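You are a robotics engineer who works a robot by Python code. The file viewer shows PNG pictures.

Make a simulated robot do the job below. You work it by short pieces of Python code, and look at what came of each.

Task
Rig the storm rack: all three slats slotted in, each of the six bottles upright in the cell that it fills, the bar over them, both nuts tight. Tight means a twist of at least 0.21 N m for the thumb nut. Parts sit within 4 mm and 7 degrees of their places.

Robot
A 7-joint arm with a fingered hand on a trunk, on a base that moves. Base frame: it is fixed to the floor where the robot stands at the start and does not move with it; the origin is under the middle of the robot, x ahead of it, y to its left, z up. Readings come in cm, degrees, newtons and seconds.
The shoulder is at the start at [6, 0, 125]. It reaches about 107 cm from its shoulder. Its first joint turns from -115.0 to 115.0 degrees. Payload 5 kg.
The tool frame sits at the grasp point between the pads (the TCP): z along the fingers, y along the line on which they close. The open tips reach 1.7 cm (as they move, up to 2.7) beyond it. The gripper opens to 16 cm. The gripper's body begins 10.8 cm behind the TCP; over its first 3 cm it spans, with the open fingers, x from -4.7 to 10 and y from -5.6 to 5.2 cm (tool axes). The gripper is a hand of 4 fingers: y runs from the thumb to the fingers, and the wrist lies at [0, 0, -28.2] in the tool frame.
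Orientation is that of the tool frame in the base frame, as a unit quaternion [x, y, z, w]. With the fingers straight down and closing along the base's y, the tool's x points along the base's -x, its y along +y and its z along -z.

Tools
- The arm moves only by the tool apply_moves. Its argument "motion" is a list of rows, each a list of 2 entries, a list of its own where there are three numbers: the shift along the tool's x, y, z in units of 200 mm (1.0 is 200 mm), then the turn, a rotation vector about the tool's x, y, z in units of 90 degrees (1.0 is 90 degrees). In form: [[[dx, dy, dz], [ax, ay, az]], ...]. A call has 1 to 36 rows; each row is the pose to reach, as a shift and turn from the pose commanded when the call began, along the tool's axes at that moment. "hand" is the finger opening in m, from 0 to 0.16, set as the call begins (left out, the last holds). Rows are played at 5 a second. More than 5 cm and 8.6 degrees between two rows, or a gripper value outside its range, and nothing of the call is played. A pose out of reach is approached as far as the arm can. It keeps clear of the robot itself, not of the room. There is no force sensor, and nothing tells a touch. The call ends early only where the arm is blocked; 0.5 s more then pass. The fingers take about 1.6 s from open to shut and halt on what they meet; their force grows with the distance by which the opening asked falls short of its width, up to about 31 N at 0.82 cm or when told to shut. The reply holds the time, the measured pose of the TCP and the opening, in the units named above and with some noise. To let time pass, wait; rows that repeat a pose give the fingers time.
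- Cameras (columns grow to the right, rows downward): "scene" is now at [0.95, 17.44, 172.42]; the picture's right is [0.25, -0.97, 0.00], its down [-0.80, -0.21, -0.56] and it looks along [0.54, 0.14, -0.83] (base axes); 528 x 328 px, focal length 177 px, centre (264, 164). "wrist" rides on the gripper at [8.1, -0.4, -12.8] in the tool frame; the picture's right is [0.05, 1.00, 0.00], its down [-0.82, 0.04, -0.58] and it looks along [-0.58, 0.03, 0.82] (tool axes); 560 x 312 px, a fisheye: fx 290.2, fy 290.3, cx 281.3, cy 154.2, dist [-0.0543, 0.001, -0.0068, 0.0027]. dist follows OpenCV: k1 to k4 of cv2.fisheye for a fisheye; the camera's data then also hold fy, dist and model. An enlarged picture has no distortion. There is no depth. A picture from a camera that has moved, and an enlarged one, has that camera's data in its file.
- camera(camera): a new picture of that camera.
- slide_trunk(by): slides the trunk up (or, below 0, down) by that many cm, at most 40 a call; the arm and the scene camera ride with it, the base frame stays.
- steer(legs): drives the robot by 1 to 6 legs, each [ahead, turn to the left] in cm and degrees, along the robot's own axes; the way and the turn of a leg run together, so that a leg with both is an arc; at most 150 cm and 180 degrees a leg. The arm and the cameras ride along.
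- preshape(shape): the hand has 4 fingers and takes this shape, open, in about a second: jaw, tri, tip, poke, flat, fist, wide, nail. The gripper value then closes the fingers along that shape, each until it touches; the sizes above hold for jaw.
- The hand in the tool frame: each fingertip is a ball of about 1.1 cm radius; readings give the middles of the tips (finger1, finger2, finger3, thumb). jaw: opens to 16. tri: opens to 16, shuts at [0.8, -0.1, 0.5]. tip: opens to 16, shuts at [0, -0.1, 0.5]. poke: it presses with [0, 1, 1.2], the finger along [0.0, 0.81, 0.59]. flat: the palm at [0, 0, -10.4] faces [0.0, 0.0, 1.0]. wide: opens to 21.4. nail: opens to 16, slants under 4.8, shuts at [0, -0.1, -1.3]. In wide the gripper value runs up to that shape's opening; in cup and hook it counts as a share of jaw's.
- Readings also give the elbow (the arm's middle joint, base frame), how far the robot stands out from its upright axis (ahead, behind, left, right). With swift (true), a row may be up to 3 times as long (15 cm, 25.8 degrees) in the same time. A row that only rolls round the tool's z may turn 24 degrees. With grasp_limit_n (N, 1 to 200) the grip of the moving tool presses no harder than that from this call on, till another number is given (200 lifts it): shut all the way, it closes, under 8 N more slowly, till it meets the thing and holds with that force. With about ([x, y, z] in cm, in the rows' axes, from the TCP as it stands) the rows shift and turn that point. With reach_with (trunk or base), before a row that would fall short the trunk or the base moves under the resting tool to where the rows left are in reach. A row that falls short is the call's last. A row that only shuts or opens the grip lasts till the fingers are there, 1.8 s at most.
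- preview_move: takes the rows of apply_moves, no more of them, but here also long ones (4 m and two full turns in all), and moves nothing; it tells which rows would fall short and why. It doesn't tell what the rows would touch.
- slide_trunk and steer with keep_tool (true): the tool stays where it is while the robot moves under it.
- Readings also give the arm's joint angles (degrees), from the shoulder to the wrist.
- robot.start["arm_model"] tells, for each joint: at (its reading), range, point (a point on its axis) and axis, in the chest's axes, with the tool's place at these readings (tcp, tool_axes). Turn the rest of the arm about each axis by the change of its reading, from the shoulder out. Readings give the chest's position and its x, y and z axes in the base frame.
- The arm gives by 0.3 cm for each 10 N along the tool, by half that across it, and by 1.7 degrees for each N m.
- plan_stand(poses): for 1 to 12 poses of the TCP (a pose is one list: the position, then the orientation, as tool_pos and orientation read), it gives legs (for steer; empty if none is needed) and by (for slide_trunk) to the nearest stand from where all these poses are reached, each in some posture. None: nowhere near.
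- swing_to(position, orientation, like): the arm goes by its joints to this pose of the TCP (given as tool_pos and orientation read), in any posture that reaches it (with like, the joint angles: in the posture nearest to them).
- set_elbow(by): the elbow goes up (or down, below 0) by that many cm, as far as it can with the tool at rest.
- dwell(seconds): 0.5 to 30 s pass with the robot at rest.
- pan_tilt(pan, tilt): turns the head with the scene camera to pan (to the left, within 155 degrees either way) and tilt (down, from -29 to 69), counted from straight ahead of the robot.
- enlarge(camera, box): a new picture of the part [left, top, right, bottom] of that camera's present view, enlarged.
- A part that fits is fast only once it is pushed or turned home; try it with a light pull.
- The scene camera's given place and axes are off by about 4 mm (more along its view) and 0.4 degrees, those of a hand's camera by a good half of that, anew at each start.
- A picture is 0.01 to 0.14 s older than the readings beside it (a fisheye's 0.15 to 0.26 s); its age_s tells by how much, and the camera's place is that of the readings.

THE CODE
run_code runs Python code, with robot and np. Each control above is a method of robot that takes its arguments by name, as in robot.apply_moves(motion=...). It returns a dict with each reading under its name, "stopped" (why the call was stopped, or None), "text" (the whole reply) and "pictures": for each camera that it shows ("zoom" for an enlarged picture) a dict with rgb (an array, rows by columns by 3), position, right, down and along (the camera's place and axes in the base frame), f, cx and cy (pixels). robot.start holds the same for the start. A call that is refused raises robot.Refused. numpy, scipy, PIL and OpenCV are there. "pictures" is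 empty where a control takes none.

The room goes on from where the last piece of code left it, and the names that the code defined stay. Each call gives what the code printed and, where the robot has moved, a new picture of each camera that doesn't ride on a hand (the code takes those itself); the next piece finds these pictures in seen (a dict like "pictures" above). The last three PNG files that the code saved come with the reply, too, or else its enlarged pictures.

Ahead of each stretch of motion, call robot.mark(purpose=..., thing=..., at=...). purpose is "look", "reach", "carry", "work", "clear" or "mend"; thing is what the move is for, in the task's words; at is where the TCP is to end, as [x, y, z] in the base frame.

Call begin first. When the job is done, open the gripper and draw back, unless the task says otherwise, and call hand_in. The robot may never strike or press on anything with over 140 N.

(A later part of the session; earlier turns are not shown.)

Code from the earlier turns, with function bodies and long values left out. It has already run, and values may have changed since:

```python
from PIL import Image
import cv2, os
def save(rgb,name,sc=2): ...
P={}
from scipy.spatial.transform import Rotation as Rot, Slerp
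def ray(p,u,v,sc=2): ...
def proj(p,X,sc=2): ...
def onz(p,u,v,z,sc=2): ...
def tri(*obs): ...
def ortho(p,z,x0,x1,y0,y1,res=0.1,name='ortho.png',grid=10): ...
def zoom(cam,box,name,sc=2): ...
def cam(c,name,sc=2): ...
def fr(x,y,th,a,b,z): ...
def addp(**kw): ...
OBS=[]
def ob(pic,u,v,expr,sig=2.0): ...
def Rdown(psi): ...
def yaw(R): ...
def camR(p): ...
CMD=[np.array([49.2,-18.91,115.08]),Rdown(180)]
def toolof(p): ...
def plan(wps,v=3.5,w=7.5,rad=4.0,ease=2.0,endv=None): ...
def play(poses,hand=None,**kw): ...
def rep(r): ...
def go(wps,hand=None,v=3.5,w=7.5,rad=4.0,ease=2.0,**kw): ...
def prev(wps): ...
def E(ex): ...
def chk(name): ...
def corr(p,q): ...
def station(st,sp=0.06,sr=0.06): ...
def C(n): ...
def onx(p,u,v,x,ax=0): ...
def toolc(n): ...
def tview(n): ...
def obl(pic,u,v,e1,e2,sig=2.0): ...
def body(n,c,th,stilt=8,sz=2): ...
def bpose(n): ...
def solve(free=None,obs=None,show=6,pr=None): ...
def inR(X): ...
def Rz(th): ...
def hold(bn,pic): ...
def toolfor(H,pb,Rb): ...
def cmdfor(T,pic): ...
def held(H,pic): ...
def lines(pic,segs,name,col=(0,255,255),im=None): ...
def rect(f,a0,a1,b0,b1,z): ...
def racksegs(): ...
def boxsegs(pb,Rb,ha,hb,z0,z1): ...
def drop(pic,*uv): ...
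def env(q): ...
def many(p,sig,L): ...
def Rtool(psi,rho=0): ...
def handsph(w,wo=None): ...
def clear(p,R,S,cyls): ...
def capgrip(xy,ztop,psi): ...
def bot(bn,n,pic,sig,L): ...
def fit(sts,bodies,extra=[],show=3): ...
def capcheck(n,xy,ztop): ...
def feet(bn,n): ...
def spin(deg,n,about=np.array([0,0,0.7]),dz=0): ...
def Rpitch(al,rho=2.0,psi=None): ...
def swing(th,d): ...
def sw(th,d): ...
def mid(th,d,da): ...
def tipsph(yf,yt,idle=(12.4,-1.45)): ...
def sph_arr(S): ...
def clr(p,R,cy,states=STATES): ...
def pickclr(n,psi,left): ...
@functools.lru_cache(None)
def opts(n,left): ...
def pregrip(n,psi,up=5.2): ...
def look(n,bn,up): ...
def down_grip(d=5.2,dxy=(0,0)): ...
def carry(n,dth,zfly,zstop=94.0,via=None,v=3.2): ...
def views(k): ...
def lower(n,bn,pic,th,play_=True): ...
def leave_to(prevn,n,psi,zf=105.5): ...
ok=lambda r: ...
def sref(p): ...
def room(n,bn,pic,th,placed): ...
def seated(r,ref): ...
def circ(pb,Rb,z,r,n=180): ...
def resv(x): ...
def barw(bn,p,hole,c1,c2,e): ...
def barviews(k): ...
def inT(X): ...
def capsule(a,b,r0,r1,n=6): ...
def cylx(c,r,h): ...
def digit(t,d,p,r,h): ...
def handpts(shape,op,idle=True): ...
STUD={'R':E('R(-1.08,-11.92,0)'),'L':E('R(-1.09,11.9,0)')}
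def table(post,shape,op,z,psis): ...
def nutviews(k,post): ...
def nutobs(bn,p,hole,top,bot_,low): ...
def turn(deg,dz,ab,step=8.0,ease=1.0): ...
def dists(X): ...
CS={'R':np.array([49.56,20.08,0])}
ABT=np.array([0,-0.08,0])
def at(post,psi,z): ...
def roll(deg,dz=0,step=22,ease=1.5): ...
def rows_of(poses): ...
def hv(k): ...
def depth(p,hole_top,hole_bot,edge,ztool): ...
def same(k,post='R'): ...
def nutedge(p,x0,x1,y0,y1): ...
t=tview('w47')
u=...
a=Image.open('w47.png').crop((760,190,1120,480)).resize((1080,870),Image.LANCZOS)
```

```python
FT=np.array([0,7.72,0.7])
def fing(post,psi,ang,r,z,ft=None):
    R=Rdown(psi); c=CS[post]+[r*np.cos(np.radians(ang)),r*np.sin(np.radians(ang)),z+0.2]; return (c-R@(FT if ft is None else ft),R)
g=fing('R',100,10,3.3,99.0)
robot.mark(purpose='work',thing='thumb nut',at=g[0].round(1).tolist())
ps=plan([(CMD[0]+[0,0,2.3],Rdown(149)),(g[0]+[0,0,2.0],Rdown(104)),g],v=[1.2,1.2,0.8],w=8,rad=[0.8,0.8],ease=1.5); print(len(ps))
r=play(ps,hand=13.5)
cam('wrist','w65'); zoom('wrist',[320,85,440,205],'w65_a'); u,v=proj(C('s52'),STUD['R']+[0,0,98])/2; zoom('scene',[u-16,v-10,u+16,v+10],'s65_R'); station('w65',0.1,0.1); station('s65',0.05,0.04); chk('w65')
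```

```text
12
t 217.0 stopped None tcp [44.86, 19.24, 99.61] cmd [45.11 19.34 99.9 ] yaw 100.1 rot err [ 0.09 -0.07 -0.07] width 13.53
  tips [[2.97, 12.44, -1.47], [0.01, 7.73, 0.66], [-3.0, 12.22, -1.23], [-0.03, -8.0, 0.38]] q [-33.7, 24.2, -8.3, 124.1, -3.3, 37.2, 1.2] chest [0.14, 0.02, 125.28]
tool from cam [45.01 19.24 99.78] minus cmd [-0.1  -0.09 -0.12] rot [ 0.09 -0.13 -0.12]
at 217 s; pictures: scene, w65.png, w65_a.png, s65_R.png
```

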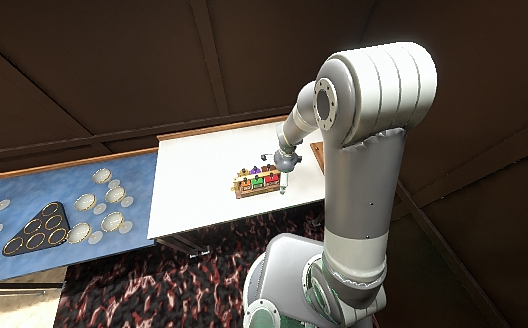

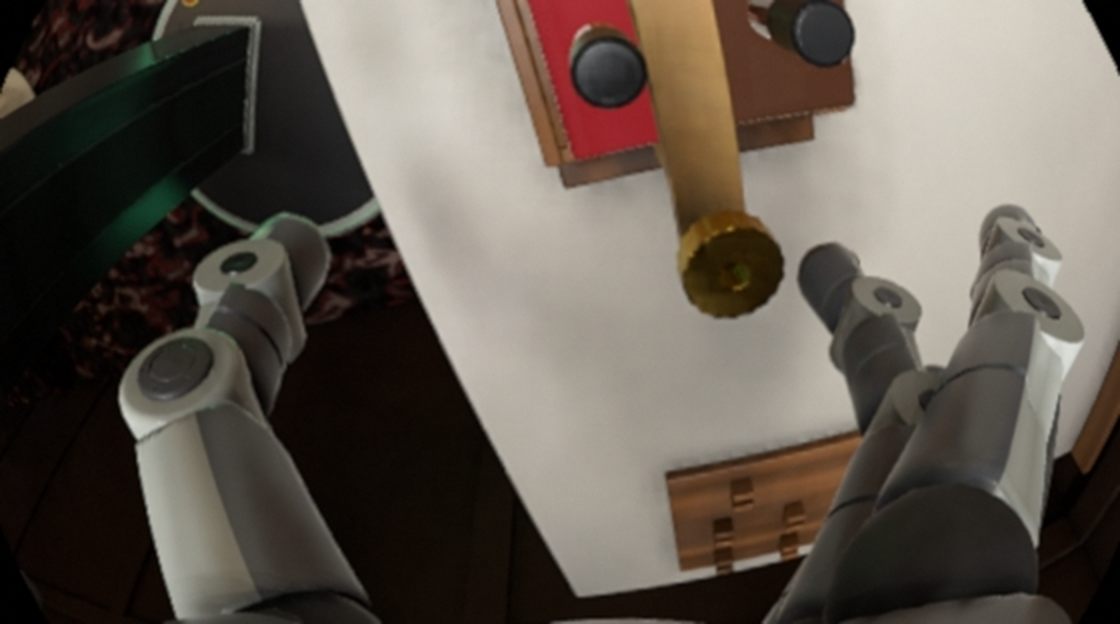

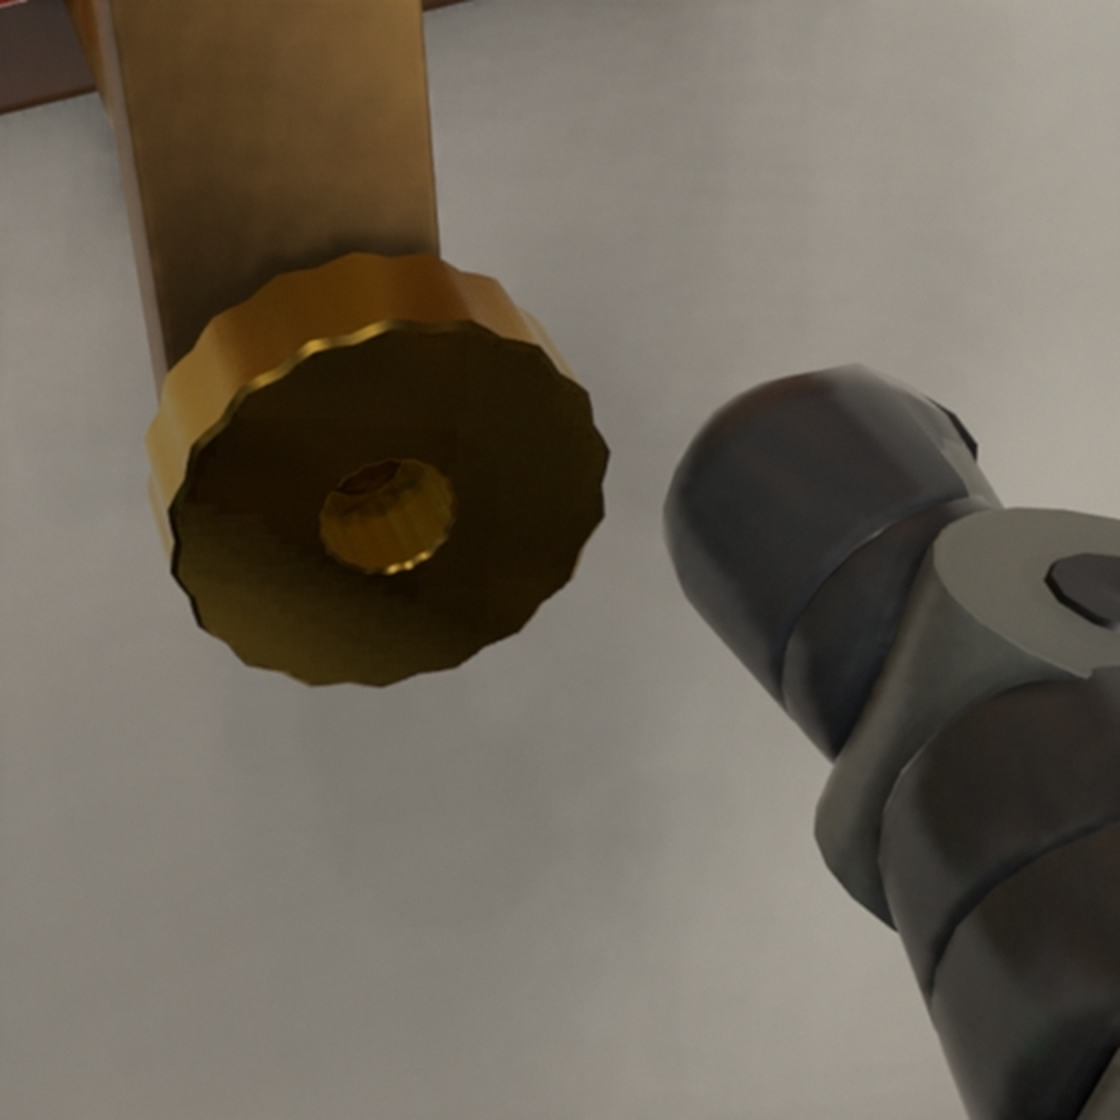

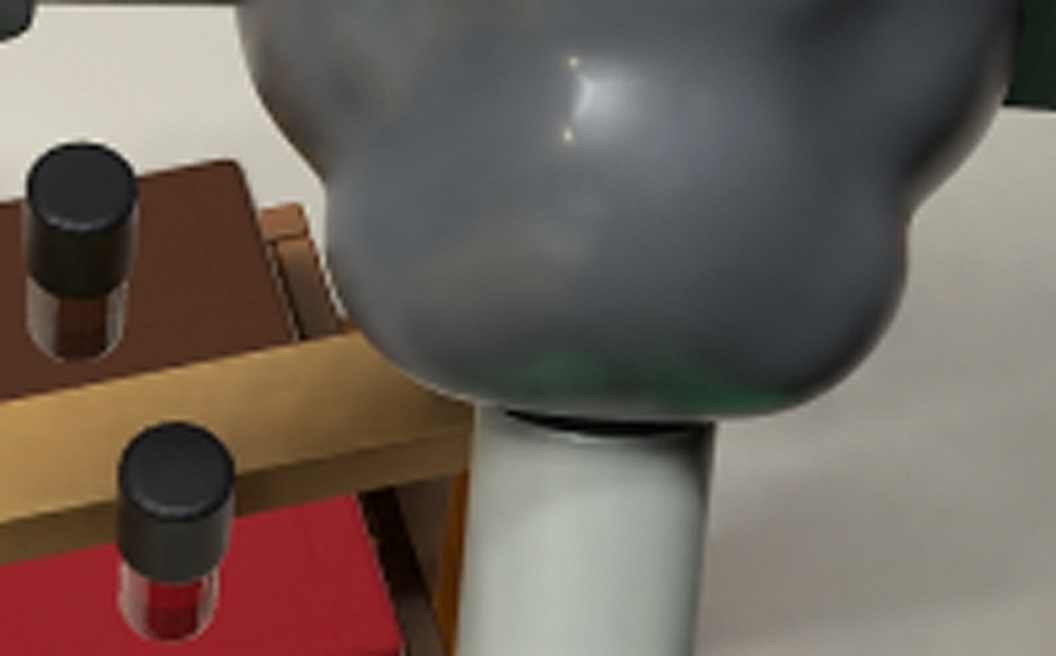

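```python
t=tview('w65_a')
for z in(0.2,0.3,0.4): print(z,onz(t,388,516,z),np.linalg.norm(onz(t,171,568,z)-onz(t,611,453,z)))
print('DIP',onx(tview('w65'),888,298,1.25),'disc',onx(t,1104,590,1.25))
ft=np.array([0.0,7.72,0.66]); S=[]
for z in(0,): 
    o=t['position']; d=(ft-o)/np.linalg.norm(ft-o); e1=np.cross(d,[1,0,0]); e1/=np.linalg.norm(e1); e2=np.cross(d,e1); a=np.linspace(0,2*np.pi,40)
    X=ft+1.1*(np.cos(a)[:,None]*e1+np.sin(a)[:,None]*e2); pt,Rt=toolc('w65'); X=pt+X@Rt.T; S+=list(zip(X[:-1],X[1:]))
lines('w65_a',S,'t1.png')
```

```text
0.2 [0.13 4.56 0.2 ] 2.985975472288743
0.3 [0.07 4.6  0.3 ] 3.009027798019976
0.4 [0.01 4.64 0.4 ] 3.0320801237512103
DIP [ 1.25  7.94 -2.23] disc [ 1.25  7.85 -2.14]
at 217 s; pictures: t1.png
```

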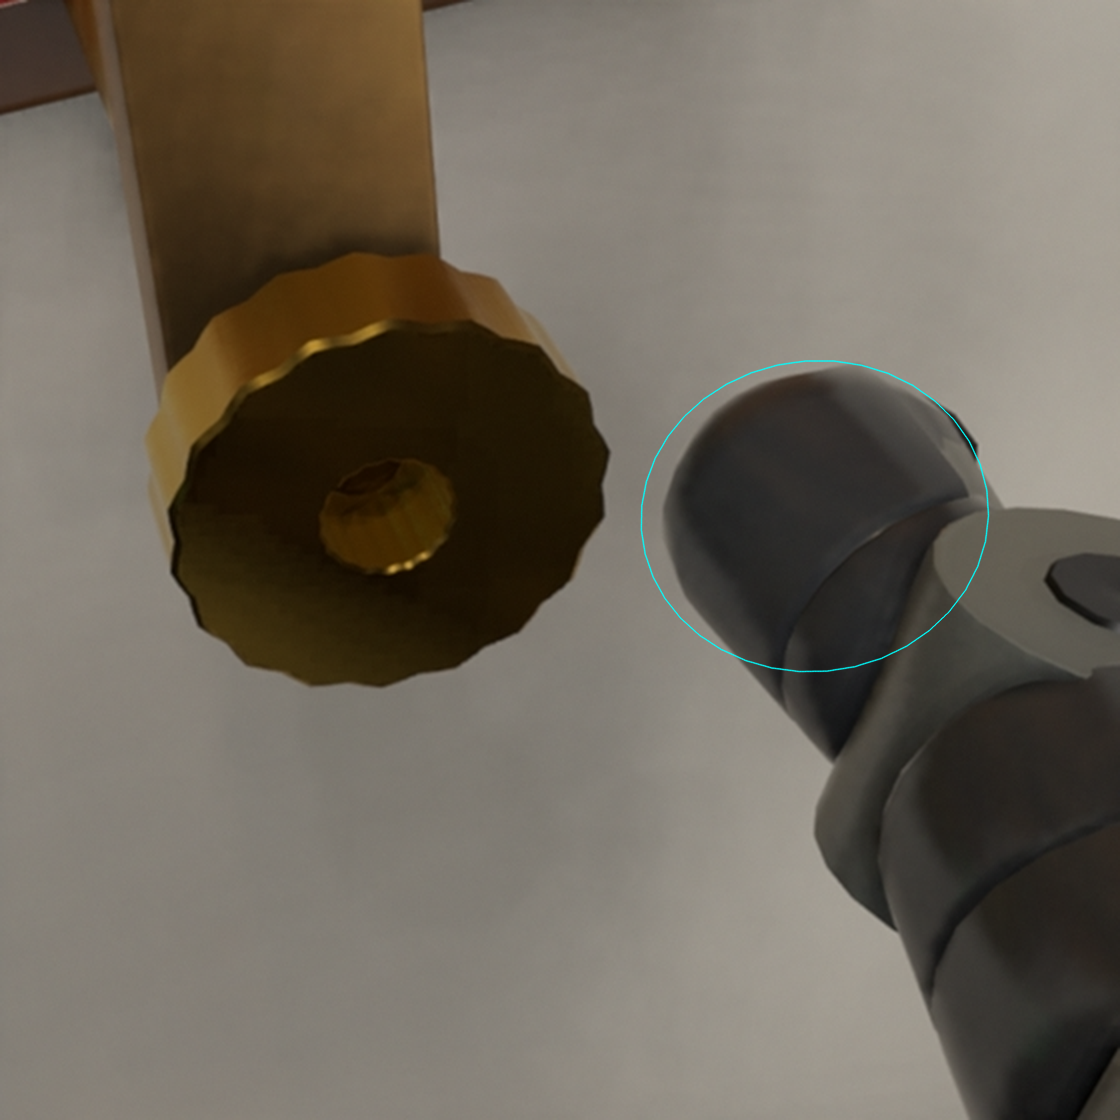

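```python
def orbit(post,psi,a0,turns,r0,r1,z0,z1,step=22.5,rin=3,rout=None):
    T=turns*360/step; N=int(np.ceil(T+1.5)); e=min(N-T,N/2); t=np.arange(1,N+1.)
    s=np.where(t<e,t*t/(2*e),np.where(t>N-e,(N-e)-(N-t)**2/(2*e),t-e/2)); s/=s[-1]; ps=[]
    for k,f in enumerate(s):
        rr=r0+(r1-r0)*min(1,(k+1)/rin)
        if rout and k>=N-2: rr=r1+(rout-r1)*(k-(N-3))/2
        ps.append(fing(post,psi,a0-360*turns*f,rr,z0+(z1-z0)*f))
    return ps
CS['R']=CS['R']+[0.04,0.02,0]
ps=orbit('R',100,10,2,3.3,2.25,98.92,98.65); print(len(ps))
r=play(ps)
zoom('wrist',[345,85,465,205],'w66_a'); station('w66',0.1,0.1); print(r['fingertips'])
```

```text
34
t 224.3 stopped None tcp [44.05, 19.12, 99.46] cmd [44.12 19.18 99.55] yaw 100.1 rot err [ 0.    0.   -0.14] width 13.62
  tips [[2.97, 12.44, -1.47], [-0.02, 7.85, 0.69], [-3.0, 12.22, -1.23], [-0.03, -8.0, 0.38]] q [-34.4, 23.8, -8.6, 125.6, -2.5, 35.8, 1.4] chest [0.05, 0.02, 125.48]
[[2.97, 12.44, -1.47], [-0.02, 7.85, 0.69], [-3.0, 12.22, -1.23], [-0.03, -8.0, 0.38]]
at 224 s; pictures: scene, w66_a.png
```

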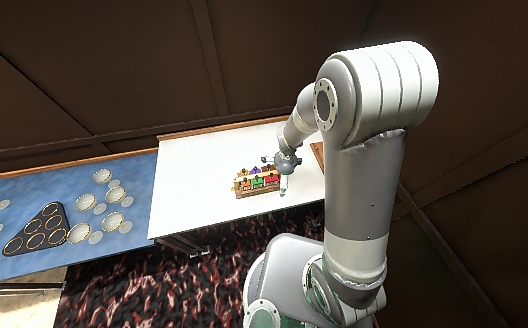

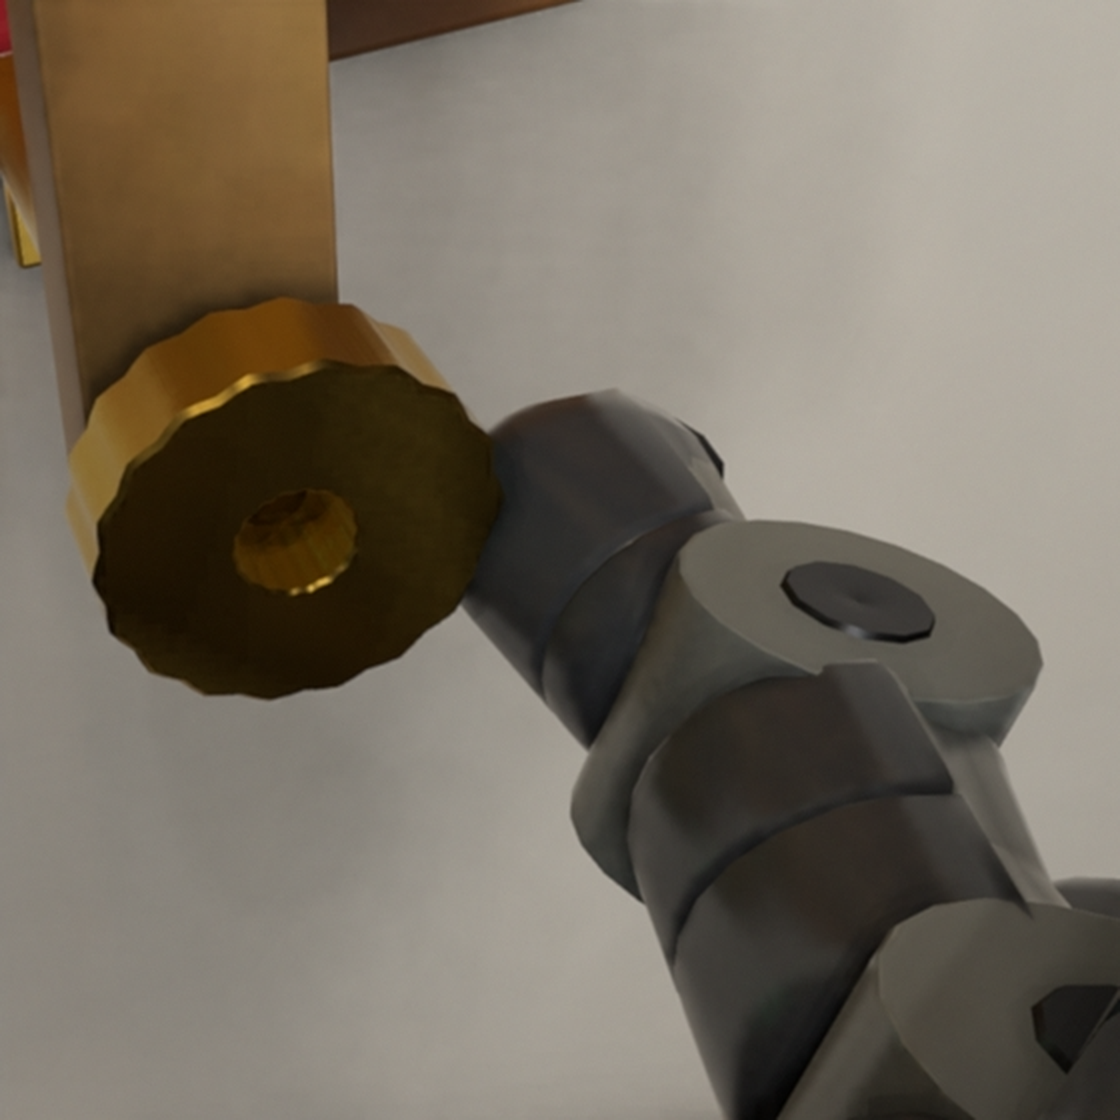

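```python
zoom('wrist',[352,120,400,168],'w66_h'); station('w66')
ims=[]
for p,box in(('w65_a',(300,440,480,600)),('w66_a',(205,465,385,625))):
    a=np.array(Image.open(p+'.png').crop(box).resize((720,640),Image.LANCZOS))/255.; ims.append((255*np.clip(a/0.45,0,1)**0.7).astype(np.uint8))
Image.fromarray(np.hstack(ims)).save('t1.png')
t=tview('w66_a')
for z in(0.0,0.1,0.2,0.3,0.4): print(z,onz(t,295,542,z),np.linalg.norm(onz(t,92,582,z)-onz(t,503,485,z)))
```

```text
0.0 [0.15 5.44 0.  ] 3.0003288788743263
0.1 [0.09 5.48 0.1 ] 3.0238552726623347
0.2 [0.03 5.53 0.2 ] 3.047381666450344
0.3 [-0.03  5.58  0.3 ] 3.0709080602383563
0.4 [-0.09  5.62  0.4 ] 3.094434454026365
at 224 s; pictures: w66_h.png, t1.png
```

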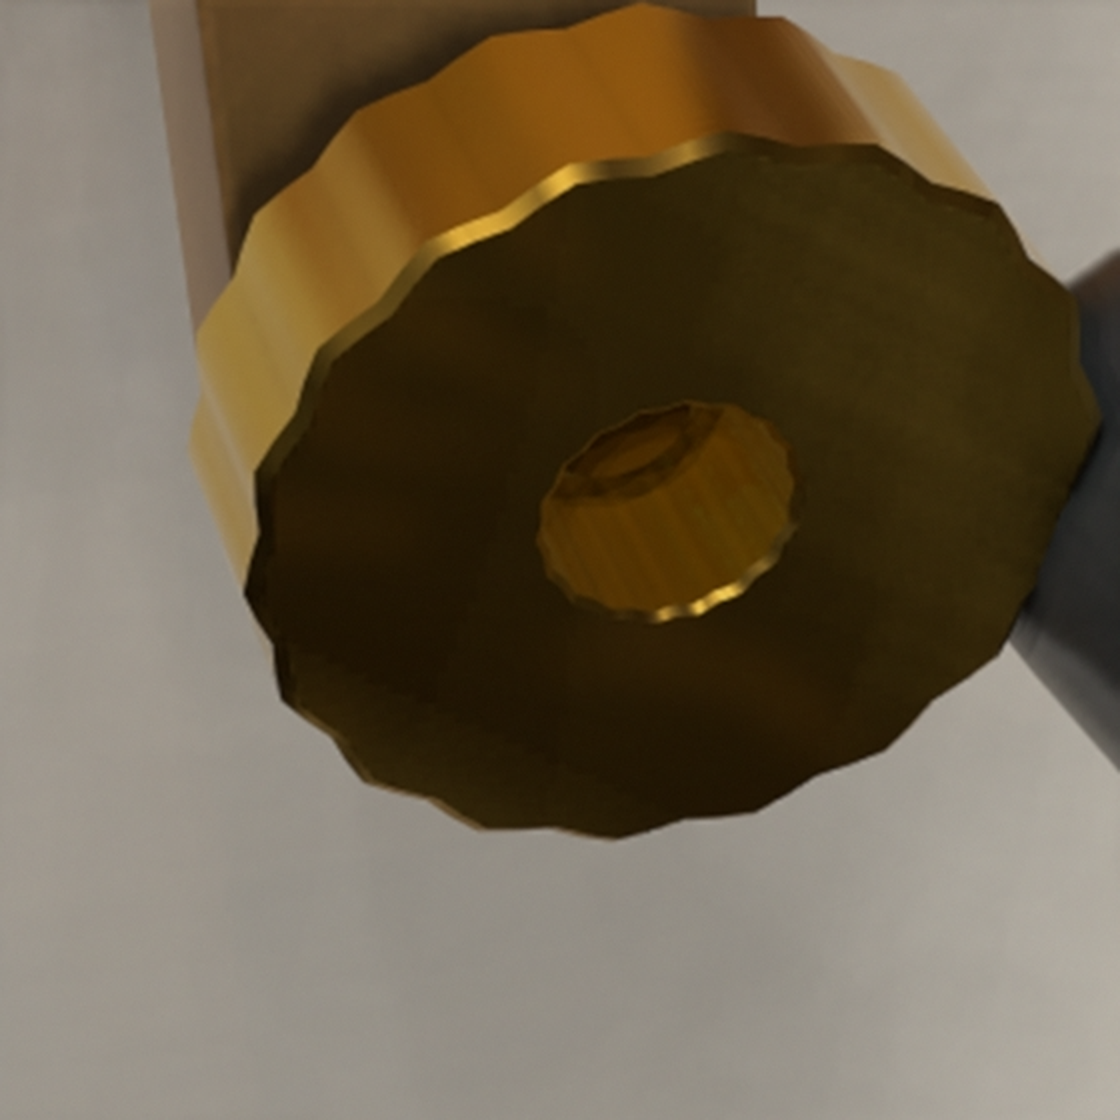

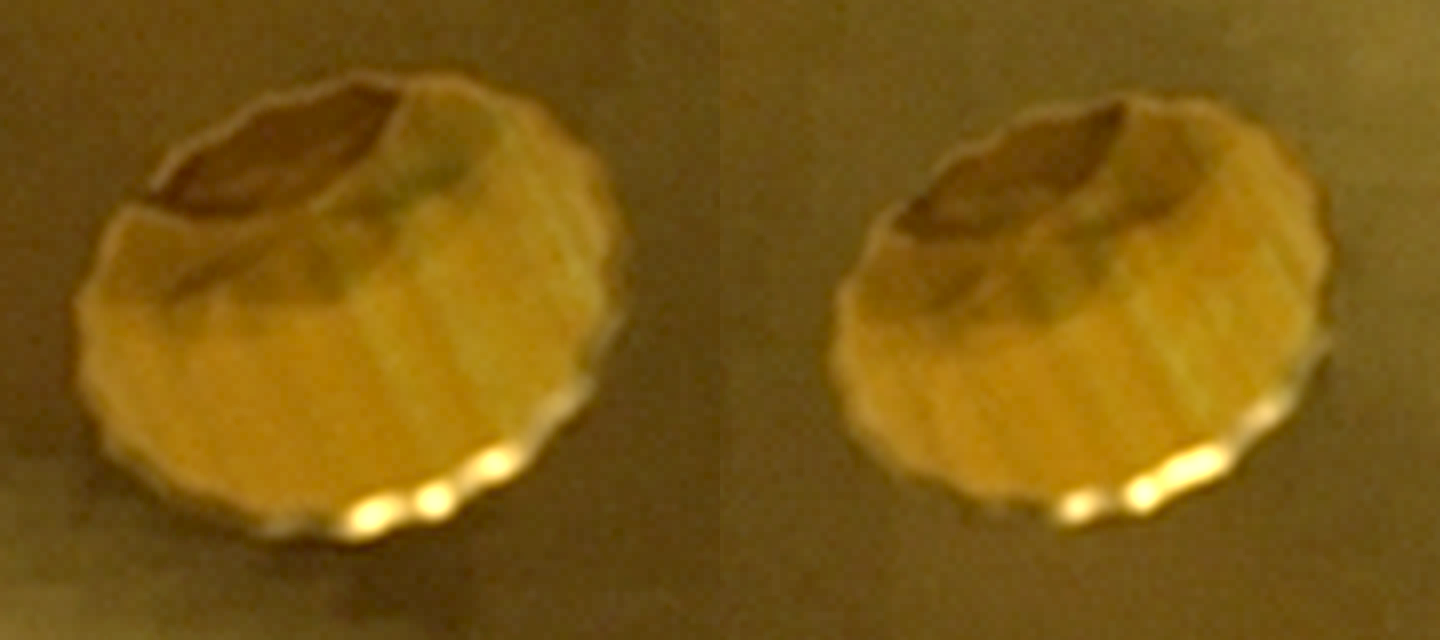

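```python
def phase(p,c,pts,zt):
    t=tview(p); c0=onz(t,*c,zt); R=toolc(p)[1]; out=[]
    for uv in pts:
        d=R@(onz(t,*uv,zt)-c0); out.append(round(float(np.degrees(np.arctan2(d[1],d[0]))%20),1))
    return out
print('w62',phase('w62_h',(598,554),[(513,168),(665,166),(1029,540),(170,553),(540,888),(679,885)],-0.15))
print('w63',phase('w63_h',(584,586),[(508,201),(667,201),(1002,588),(515,918),(656,918)],-0.2))
print('w64',phase('w64_h',(583,592),[(548,205),(703,217),(1007,621),(158,552),(616,925),(480,913)],-0.15))
print('w65',phase('w65_a',(388,516),[(611,453),(171,568),(383,687),(310,686),(468,319),(540,344)],0.38))
print('w66',phase('w66_h',(667,510),[(1103,415),(244,592),(615,840),(731,132),(878,146),(999,204)],0.13))
```

```text
w62 [18.5, 19.4, 19.9, 17.6, 19.4, 19.6]
w63 [11.9, 12.0, 12.1, 12.4, 12.9]
w64 [12.6, 13.0, 13.7, 11.9, 13.0, 13.0]
w65 [12.4, 9.4, 11.5, 10.8, 13.3, 13.0]
w66 [8.2, 6.5, 7.5, 6.9, 7.4, 7.7]
at 224 s; pictures: none, as the robot has not moved
```

```python
def bore(p,c,zt,half=150,depths=(0.6,0.7,0.8,0.9),sc=3):
    t=tview(p); c0=onz(t,*c,zt); a=np.array(Image.open(p+'.png').crop((c[0]-half,c[1]-half,c[0]+half,c[1]+half)).resize((2*half*sc,2*half*sc),Image.LANCZOS))/255.
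    im=np.ascontiguousarray((255*np.clip(a/0.45,0,1)**0.7).astype(np.uint8))
    for d,col in [(0,(255,255,255))]+list(zip(depths,[(255,0,0),(0,255,0),(0,255,255),(255,0,255)])):
        X=circ(c0+[0,0,d],np.eye(3),0,0.47 if d==0 else 0.3,60); uv=(proj(t,X)-c+half)*sc
        for q in uv: cv2.circle(im,tuple(int(round(x)) for x in q),1,col,-1)
    return np.array(Image.fromarray(im).resize((660,660),Image.LANCZOS))
Image.fromarray(np.hstack([bore('w64_h',(583,592),-0.15),bore('w65_a',(388,516),0.38,78,sc=6),bore('w66_h',(667,510),0.13)])).save('t1.png')
```

```text
at 224 s; pictures: t1.png
```

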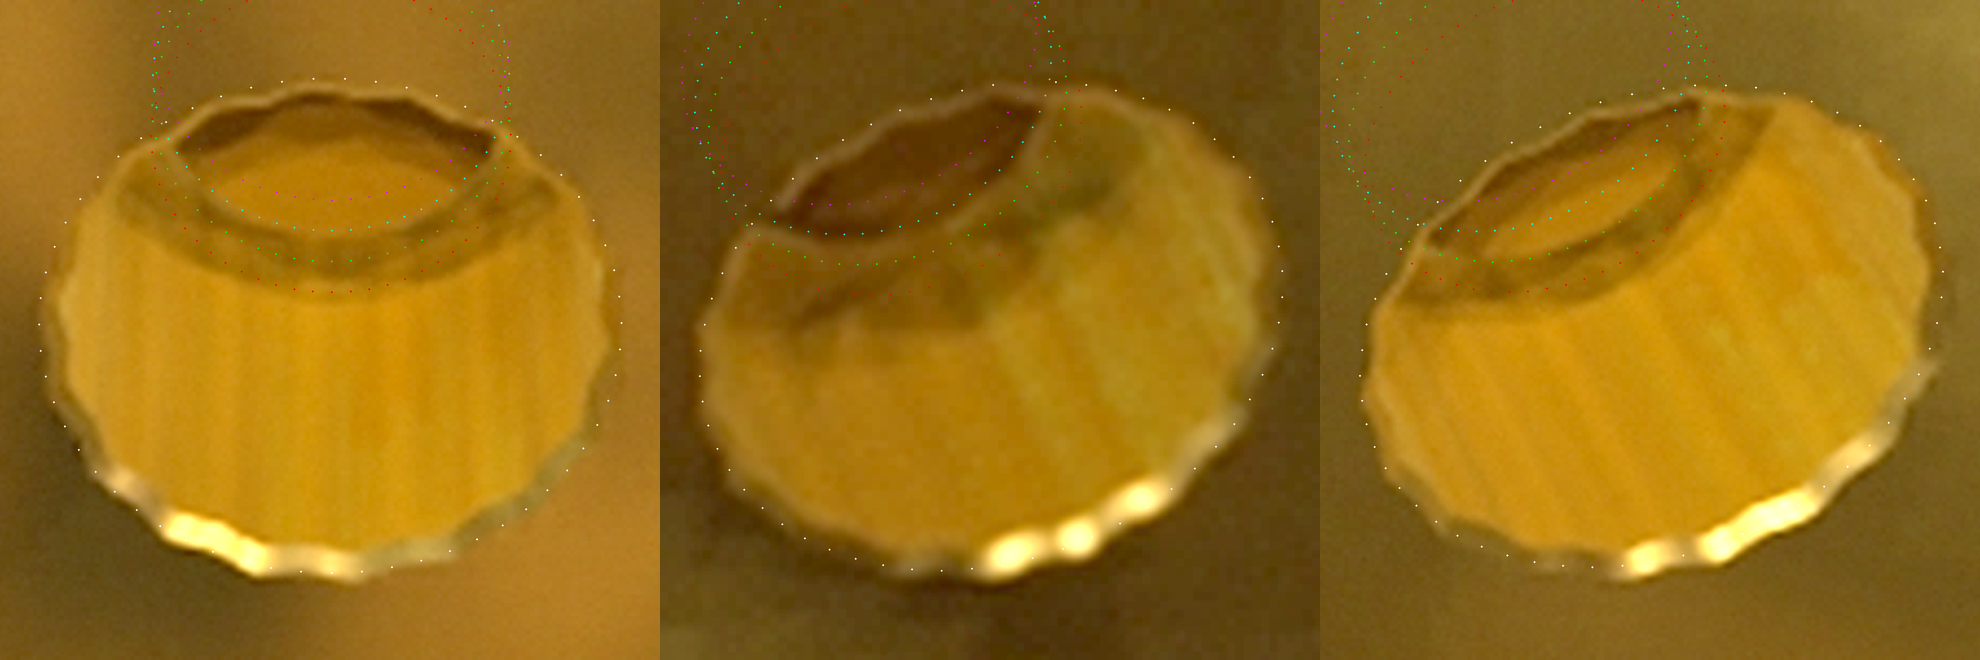

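```python
a=Image.open('w52_a.png').crop((390,810,490,900)).resize((700,630),Image.LANCZOS)
b=Image.open('w52_a.png').crop((850,960,970,1068)).resize((700,630),Image.LANCZOS)
im=np.hstack([np.array(a),np.array(b)]); Image.fromarray((255*(im/255.)**0.6).astype(np.uint8)).save('t1.png')
c=C('w52_a')
for z in(86,86.8,87.18): print(z,proj(c,E('T(-TA,TB,%g)'%z)),proj(c,E('T(TA,TB,%g)'%z)))
for z in(87.18,87.68,88.71): print(z,proj(c,E('V(n1x,n1y,%g)'%z)))
print([o[:3]+(o[5],) for o in OBS if 'ztr' in o[5]][:30])
print(sorted(k for k in P if 'nut' in k or 'tray' in k))
```

```text
86 [411.77 833.98] [1060.01  855.74]
86.8 [409.68 853.81] [1067.48  875.35]
87.18 [408.67 863.44] [1071.11  884.87]
87.18 [903.66 993.58]
87.68 [ 906.68 1006.18]
88.71 [ 913.06 1032.84]
[('s0_tray', 788, 528, 'T(-TA,-TB,ztr)'), ('s0_tray', 461, 589, 'T(-TA,TB,ztr)'), ('s0_tray', 551, 105, 'T(TA,-TB,ztr)'), ('s0_tray', 259, 152, 'T(TA,TB,ztr)'), ('s0_tray', 359, 103, 'L(LL,0,ztr+hs)'), ('s0_tray', 536, 457, 'L(-LL,0,ztr+hs)'), ('s0_tray', 499, 525, 'L(-LL,0,ztr)'), ('s0_tray', 550, 251, 'S1(SL,0,ztr+hs)'), ('s0_tray', 661, 461, 'S1(-SL,0,ztr+hs)'), ('s0_tray', 618, 529, 'S1(-SL,0,ztr)'), ('s0_tray', 658, 234, 'S2(SL,0,ztr+hs)'), ('s0_tray', 774, 439, 'S2(-SL,0,ztr+hs)'), ('s0_tray', 723, 509, 'S2(-SL,0,ztr)'), ('s0_tray', 427, 240, 'L(Ln2,0,ztr+hs)'), ('s0_tray', 484, 354, 'L(Ln1,0,ztr+hs)'), ('w0_tray', 136, 385, 'T(-TA,-TB,ztr)'), ('w0_tray', 702, 174, 'T(-TA,TB,ztr)'), ('w0_tray', 417, 977, 'T(TA,-TB,ztr)'), ('w0_tray', 868, 851, 'T(TA,TB,ztr)'), ('w0_tray', 678, 413, 'L(-LL,-ts/2,ztr+hs)'), ('w0_tray', 701, 405, 'L(-LL,ts/2,ztr+hs)'), ('w0_tray', 828, 958, 'L(LL,-ts/2,ztr+hs)'), ('w0_tray', 848, 953, 'L(LL,ts/2,ztr+hs)'), ('w0_tray', 629, 298, 'L(-LL,0,ztr)'), ('w0_tray', 736, 582, 'L(Ln1,0,ztr+hs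)'), ('w0_tray', 788, 760, 'L(Ln2,0,ztr+hs)'), ('w0_tray', 452, 449, 'S1(-SL,-ts/2,ztr+hs)'), ('w0_tray', 474, 441, 'S1(-SL,ts/2,ztr+hs)'), ('w0_tray', 572, 776, 'S1(SL,-ts/2,ztr+hs)'), ('w0_tray', 593, 770, 'S1(SL,ts/2,ztr+hs)')]
['s0_tray', 'w0_tray', 'w11_nuts', 'w1_nut', 'w1_tray', 'w7_nuts']
at 224 s; pictures: t1.png
```

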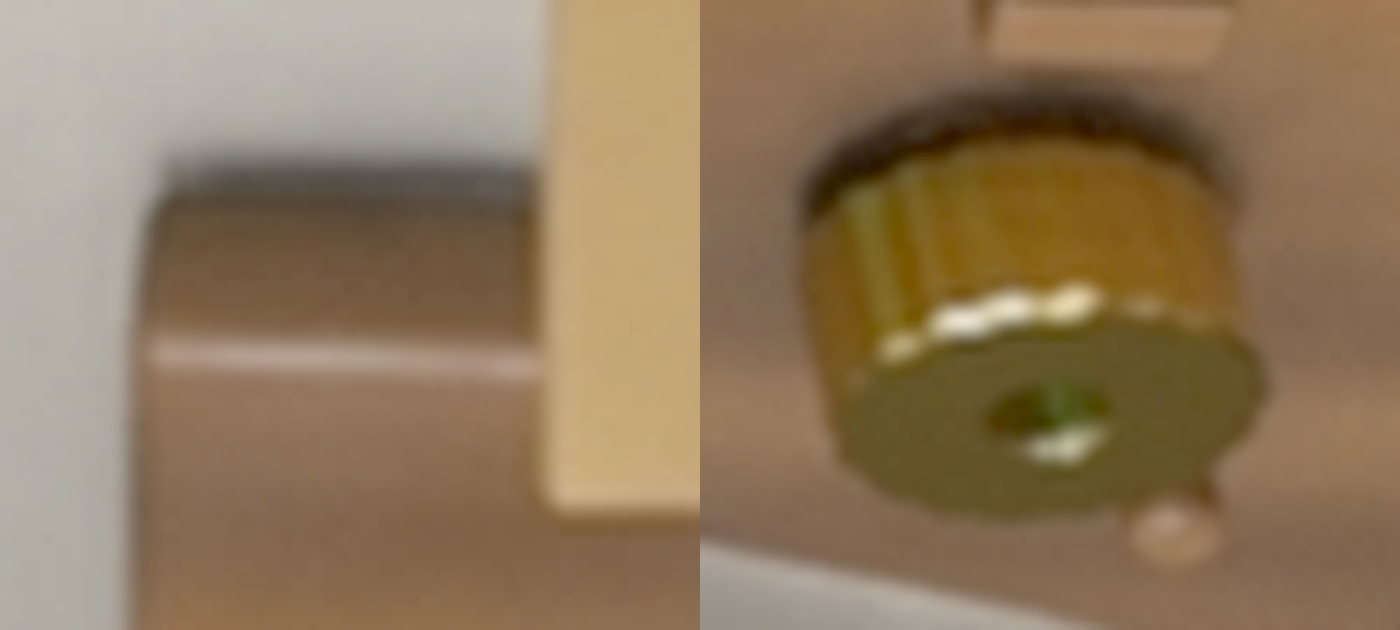

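```python
def tri2(L):
    A=np.zeros((3,3)); b=np.zeros(3)
    for p,u,v in L:
        o,d=ray(C(p),u,v); d=d/np.linalg.norm(d); M=np.eye(3)-np.outer(d,d); A+=M; b+=M@o
    X=np.linalg.solve(A,b); return X,[np.round(proj(C(p),X)-(u,v),1).tolist() for p,u,v in L]
print('nut',tri2([('w7_nuts',822,708),('w56_a',555,633)]))
print('corner',tri2([('w7_nuts',176,846),('w56_a',890,1021)]))
print('pegtop',tri2([('w7_nuts',520,762),('w56_a',702,828)]))
# stud tip over the bar: top rim of the hole and stud tip in w55_t and the scene pictures
c=C('w55_t'); X=E('R(ap,-Bp,0)')
for z in(97.2,97.3,98.4,98.5,98.6): print(z,proj(c,X+[0,0,z]))
print('bar centre line', onz(c,551,553,97.27),inR(onz(c,551,553,97.27)))
a=Image.open('w56_n.png').crop((410,530,680,770)).resize((1080,960),Image.LANCZOS); Image.fromarray((255*(np.array(a)/255.)**0.55).astype(np.uint8)).save('t1.png')
```

```text
nut (array([79.3 , -1.51, 88.82]), [[2.1, -1.3], [0.7, 2.0]])
corner (array([86.63, -5.62, 87.15]), [[2.4, -2.2], [0.7, 2.2]])
pegtop (array([82.23, -3.38, 88.16]), [[2.5, -2.0], [0.8, 2.4]])
97.2 [560.64 535.06]
97.3 [560.75 555.25]
98.4 [562.06 790.11]
98.5 [562.19 812.7 ]
98.6 [562.32 835.5 ]
bar centre line [49.48 20.16 97.27] [ -1.11 -11.94  97.27]
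at 224 s; pictures: t1.png
```

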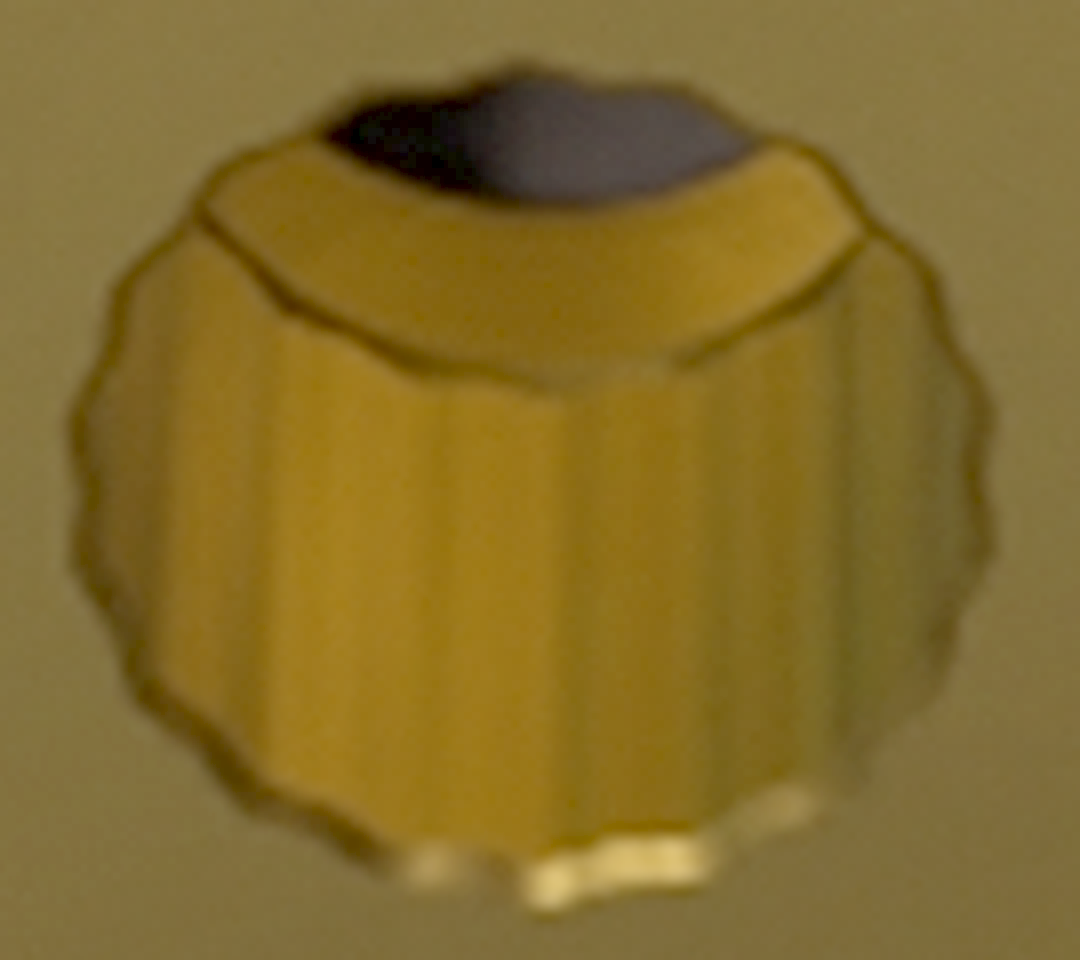

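```python
CS['R']=CS['R']-[0.04,0.02,0]
robot.mark(purpose='work',thing='thumb nut',at=at('R',160,99.35)[0].round(1).tolist())
r=play(plan([fing('R',100,10,3.2,98.9),fing('R',112,20,4.2,101.0)],v=[0.9,1.3],w=8,rad=[0.4],ease=1))
ps=plan([at('R',150,101.6),at('R',160,99.35)],v=[0.8,0.8],w=7,rad=[0.8],ease=1.5); print(len(ps))
r=play(ps,hand=3.8)
same(67); print(depth)
```

```text
t 225.5 stopped None tcp [46.45, 18.64, 101.79] cmd [ 46.25  18.65 101.9 ] yaw 112.2 rot err [ 0.06  0.09 -0.17] width 13.36
  tips [[2.97, 12.44, -1.47], [-0.01, 7.84, 0.61], [-3.0, 12.22, -1.23], [-0.03, -8.0, 0.38]] q [-30.3, 22.6, -6.2, 122.1, -6.6, 41.3, -11.6] chest [0.04, 0.01, 125.47]
10
t 227.9 stopped None tcp [49.43, 20.17, 99.12] cmd [49.49 20.18 99.35] yaw 160.0 rot err [0.02 0.11 0.04] width 3.79
  tips [[2.97, 12.44, -1.47], [-0.02, 2.75, 0.56], [-3.01, 12.06, -1.07], [-0.05, -3.28, 0.37]] q [-20.3, 29.2, 5.3, 116.1, -14.8, 40.6, -51.9] chest [0.04, 0.03, 125.48]
<function depth at 0x7f30a903dc60>
at 228 s; pictures: scene, w67_h.png, s67_R.png
```

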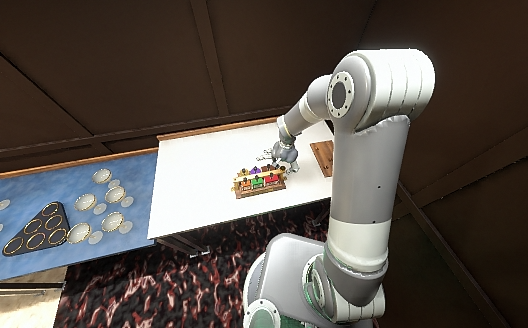

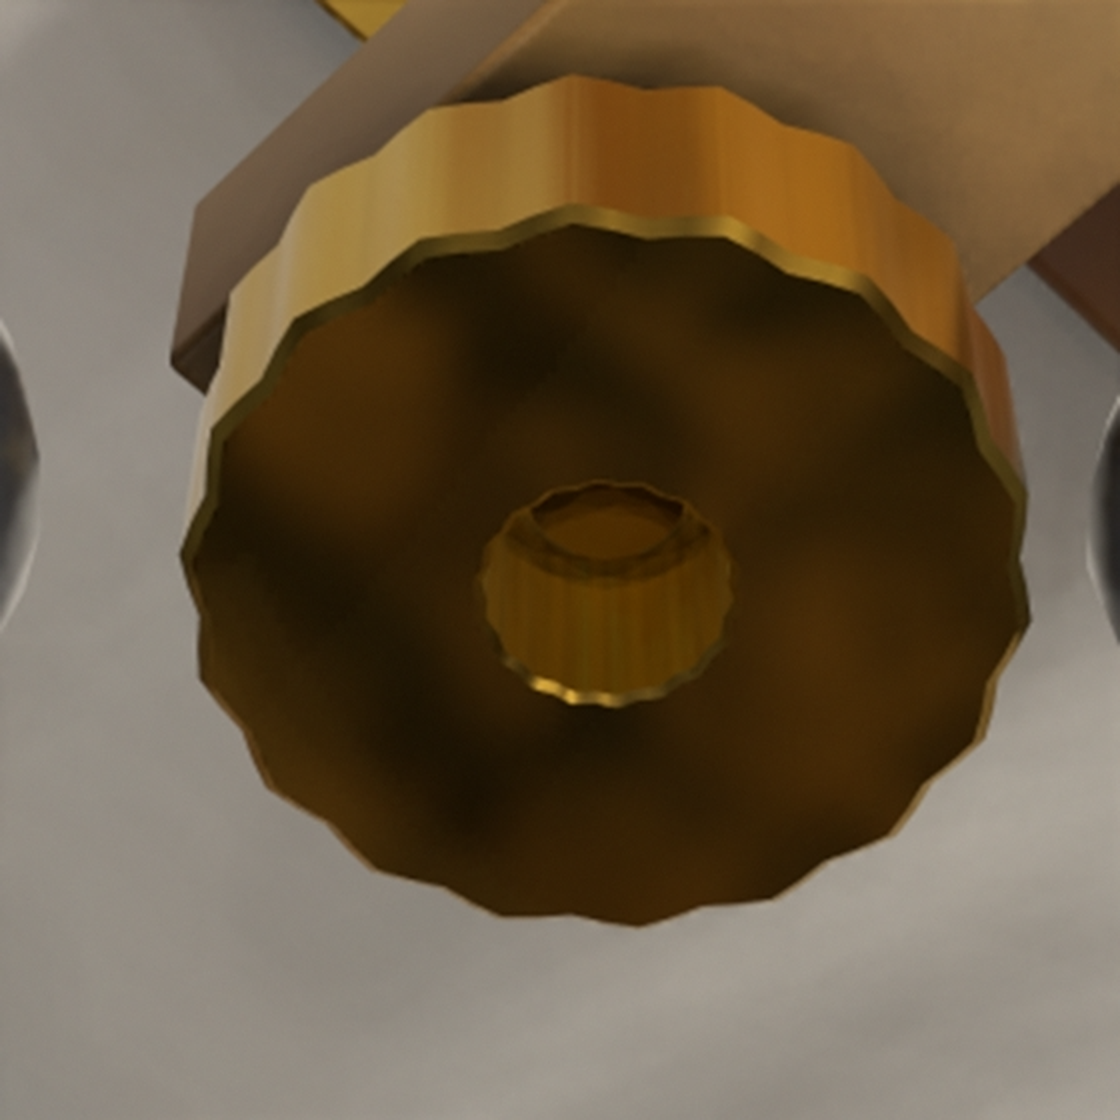

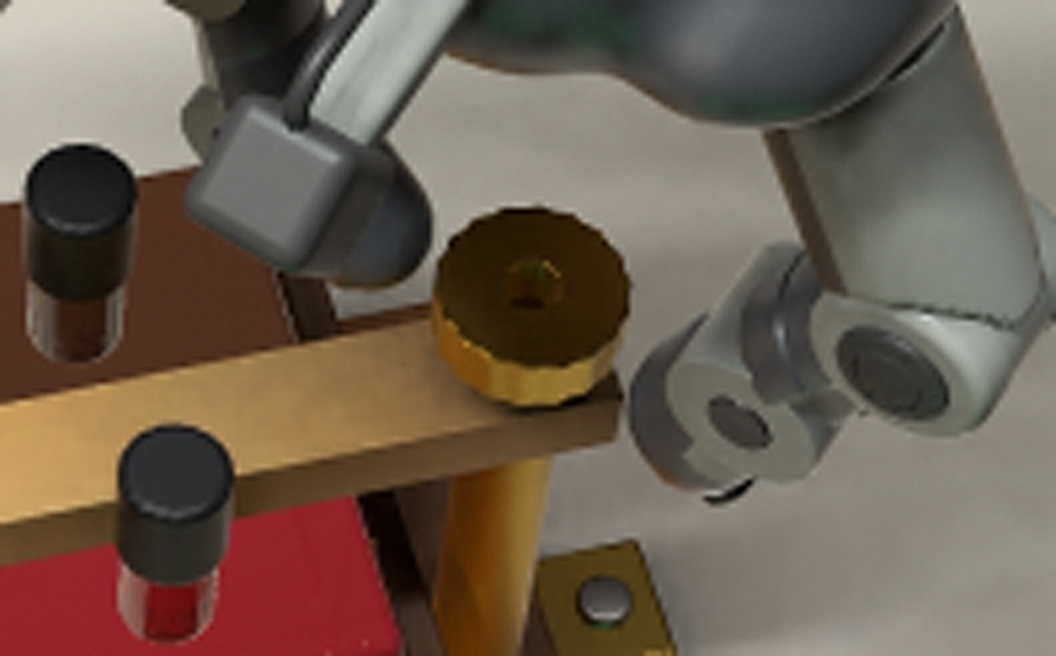

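```python
print(nutedge('s67_R',490,580,184,232),nutedge('s67_R',60,100,120,170))
r=play([(CMD[0],CMD[1])],hand=0,grasp_limit_n=20)
def rz(n=4):
    v=[]
    for i in range(n): cam('wrist','tmp'); p,R=toolof('tmp'); v.append(np.degrees(Rot.from_matrix(CMD[1].T@R).as_rotvec())[2])
    return np.round(v,2)
zoom('wrist',[215,75,345,205],'w68_a'); print(rz())
r=play(turn(-30,0,ABT,6,1.5))
zoom('wrist',[215,75,345,205],'w69_a'); print(rz())
```

```text
210.7520789881527 144.87677822043815
t 229.4 stopped None tcp [49.46, 20.15, 99.07] cmd [49.49 20.18 99.35] yaw 160.0 rot err [0.02 0.11 0.04] width 2.56
  tips [[2.94, 10.91, -0.37], [-0.09, 2.1, 0.64], [-3.01, 10.79, -0.28], [0.04, -2.49, 0.4]] q [-20.3, 29.2, 5.3, 116.1, -14.8, 40.5, -51.9] chest [0.05, 0.02, 125.48]
[0.05 0.05 0.05 0.05]
t 231.0 stopped None tcp [49.49, 20.2, 99.01] cmd [49.52 20.16 99.35] yaw 130.1 rot err [-0.1   0.05 -0.1 ] width 2.56
  tips [[3.09, 9.49, 0.42], [-0.09, 2.1, 0.64], [-2.95, 9.44, 0.47], [0.05, -2.52, 0.33]] q [-27.3, 29.0, -2.9, 116.3, -7.8, 40.2, -27.9] chest [0.06, 0.05, 125.45]
[-0.17 -0.17 -0.17 -0.17]
at 231 s; pictures: scene, w68_a.png, w69_a.png, tmp.png
```

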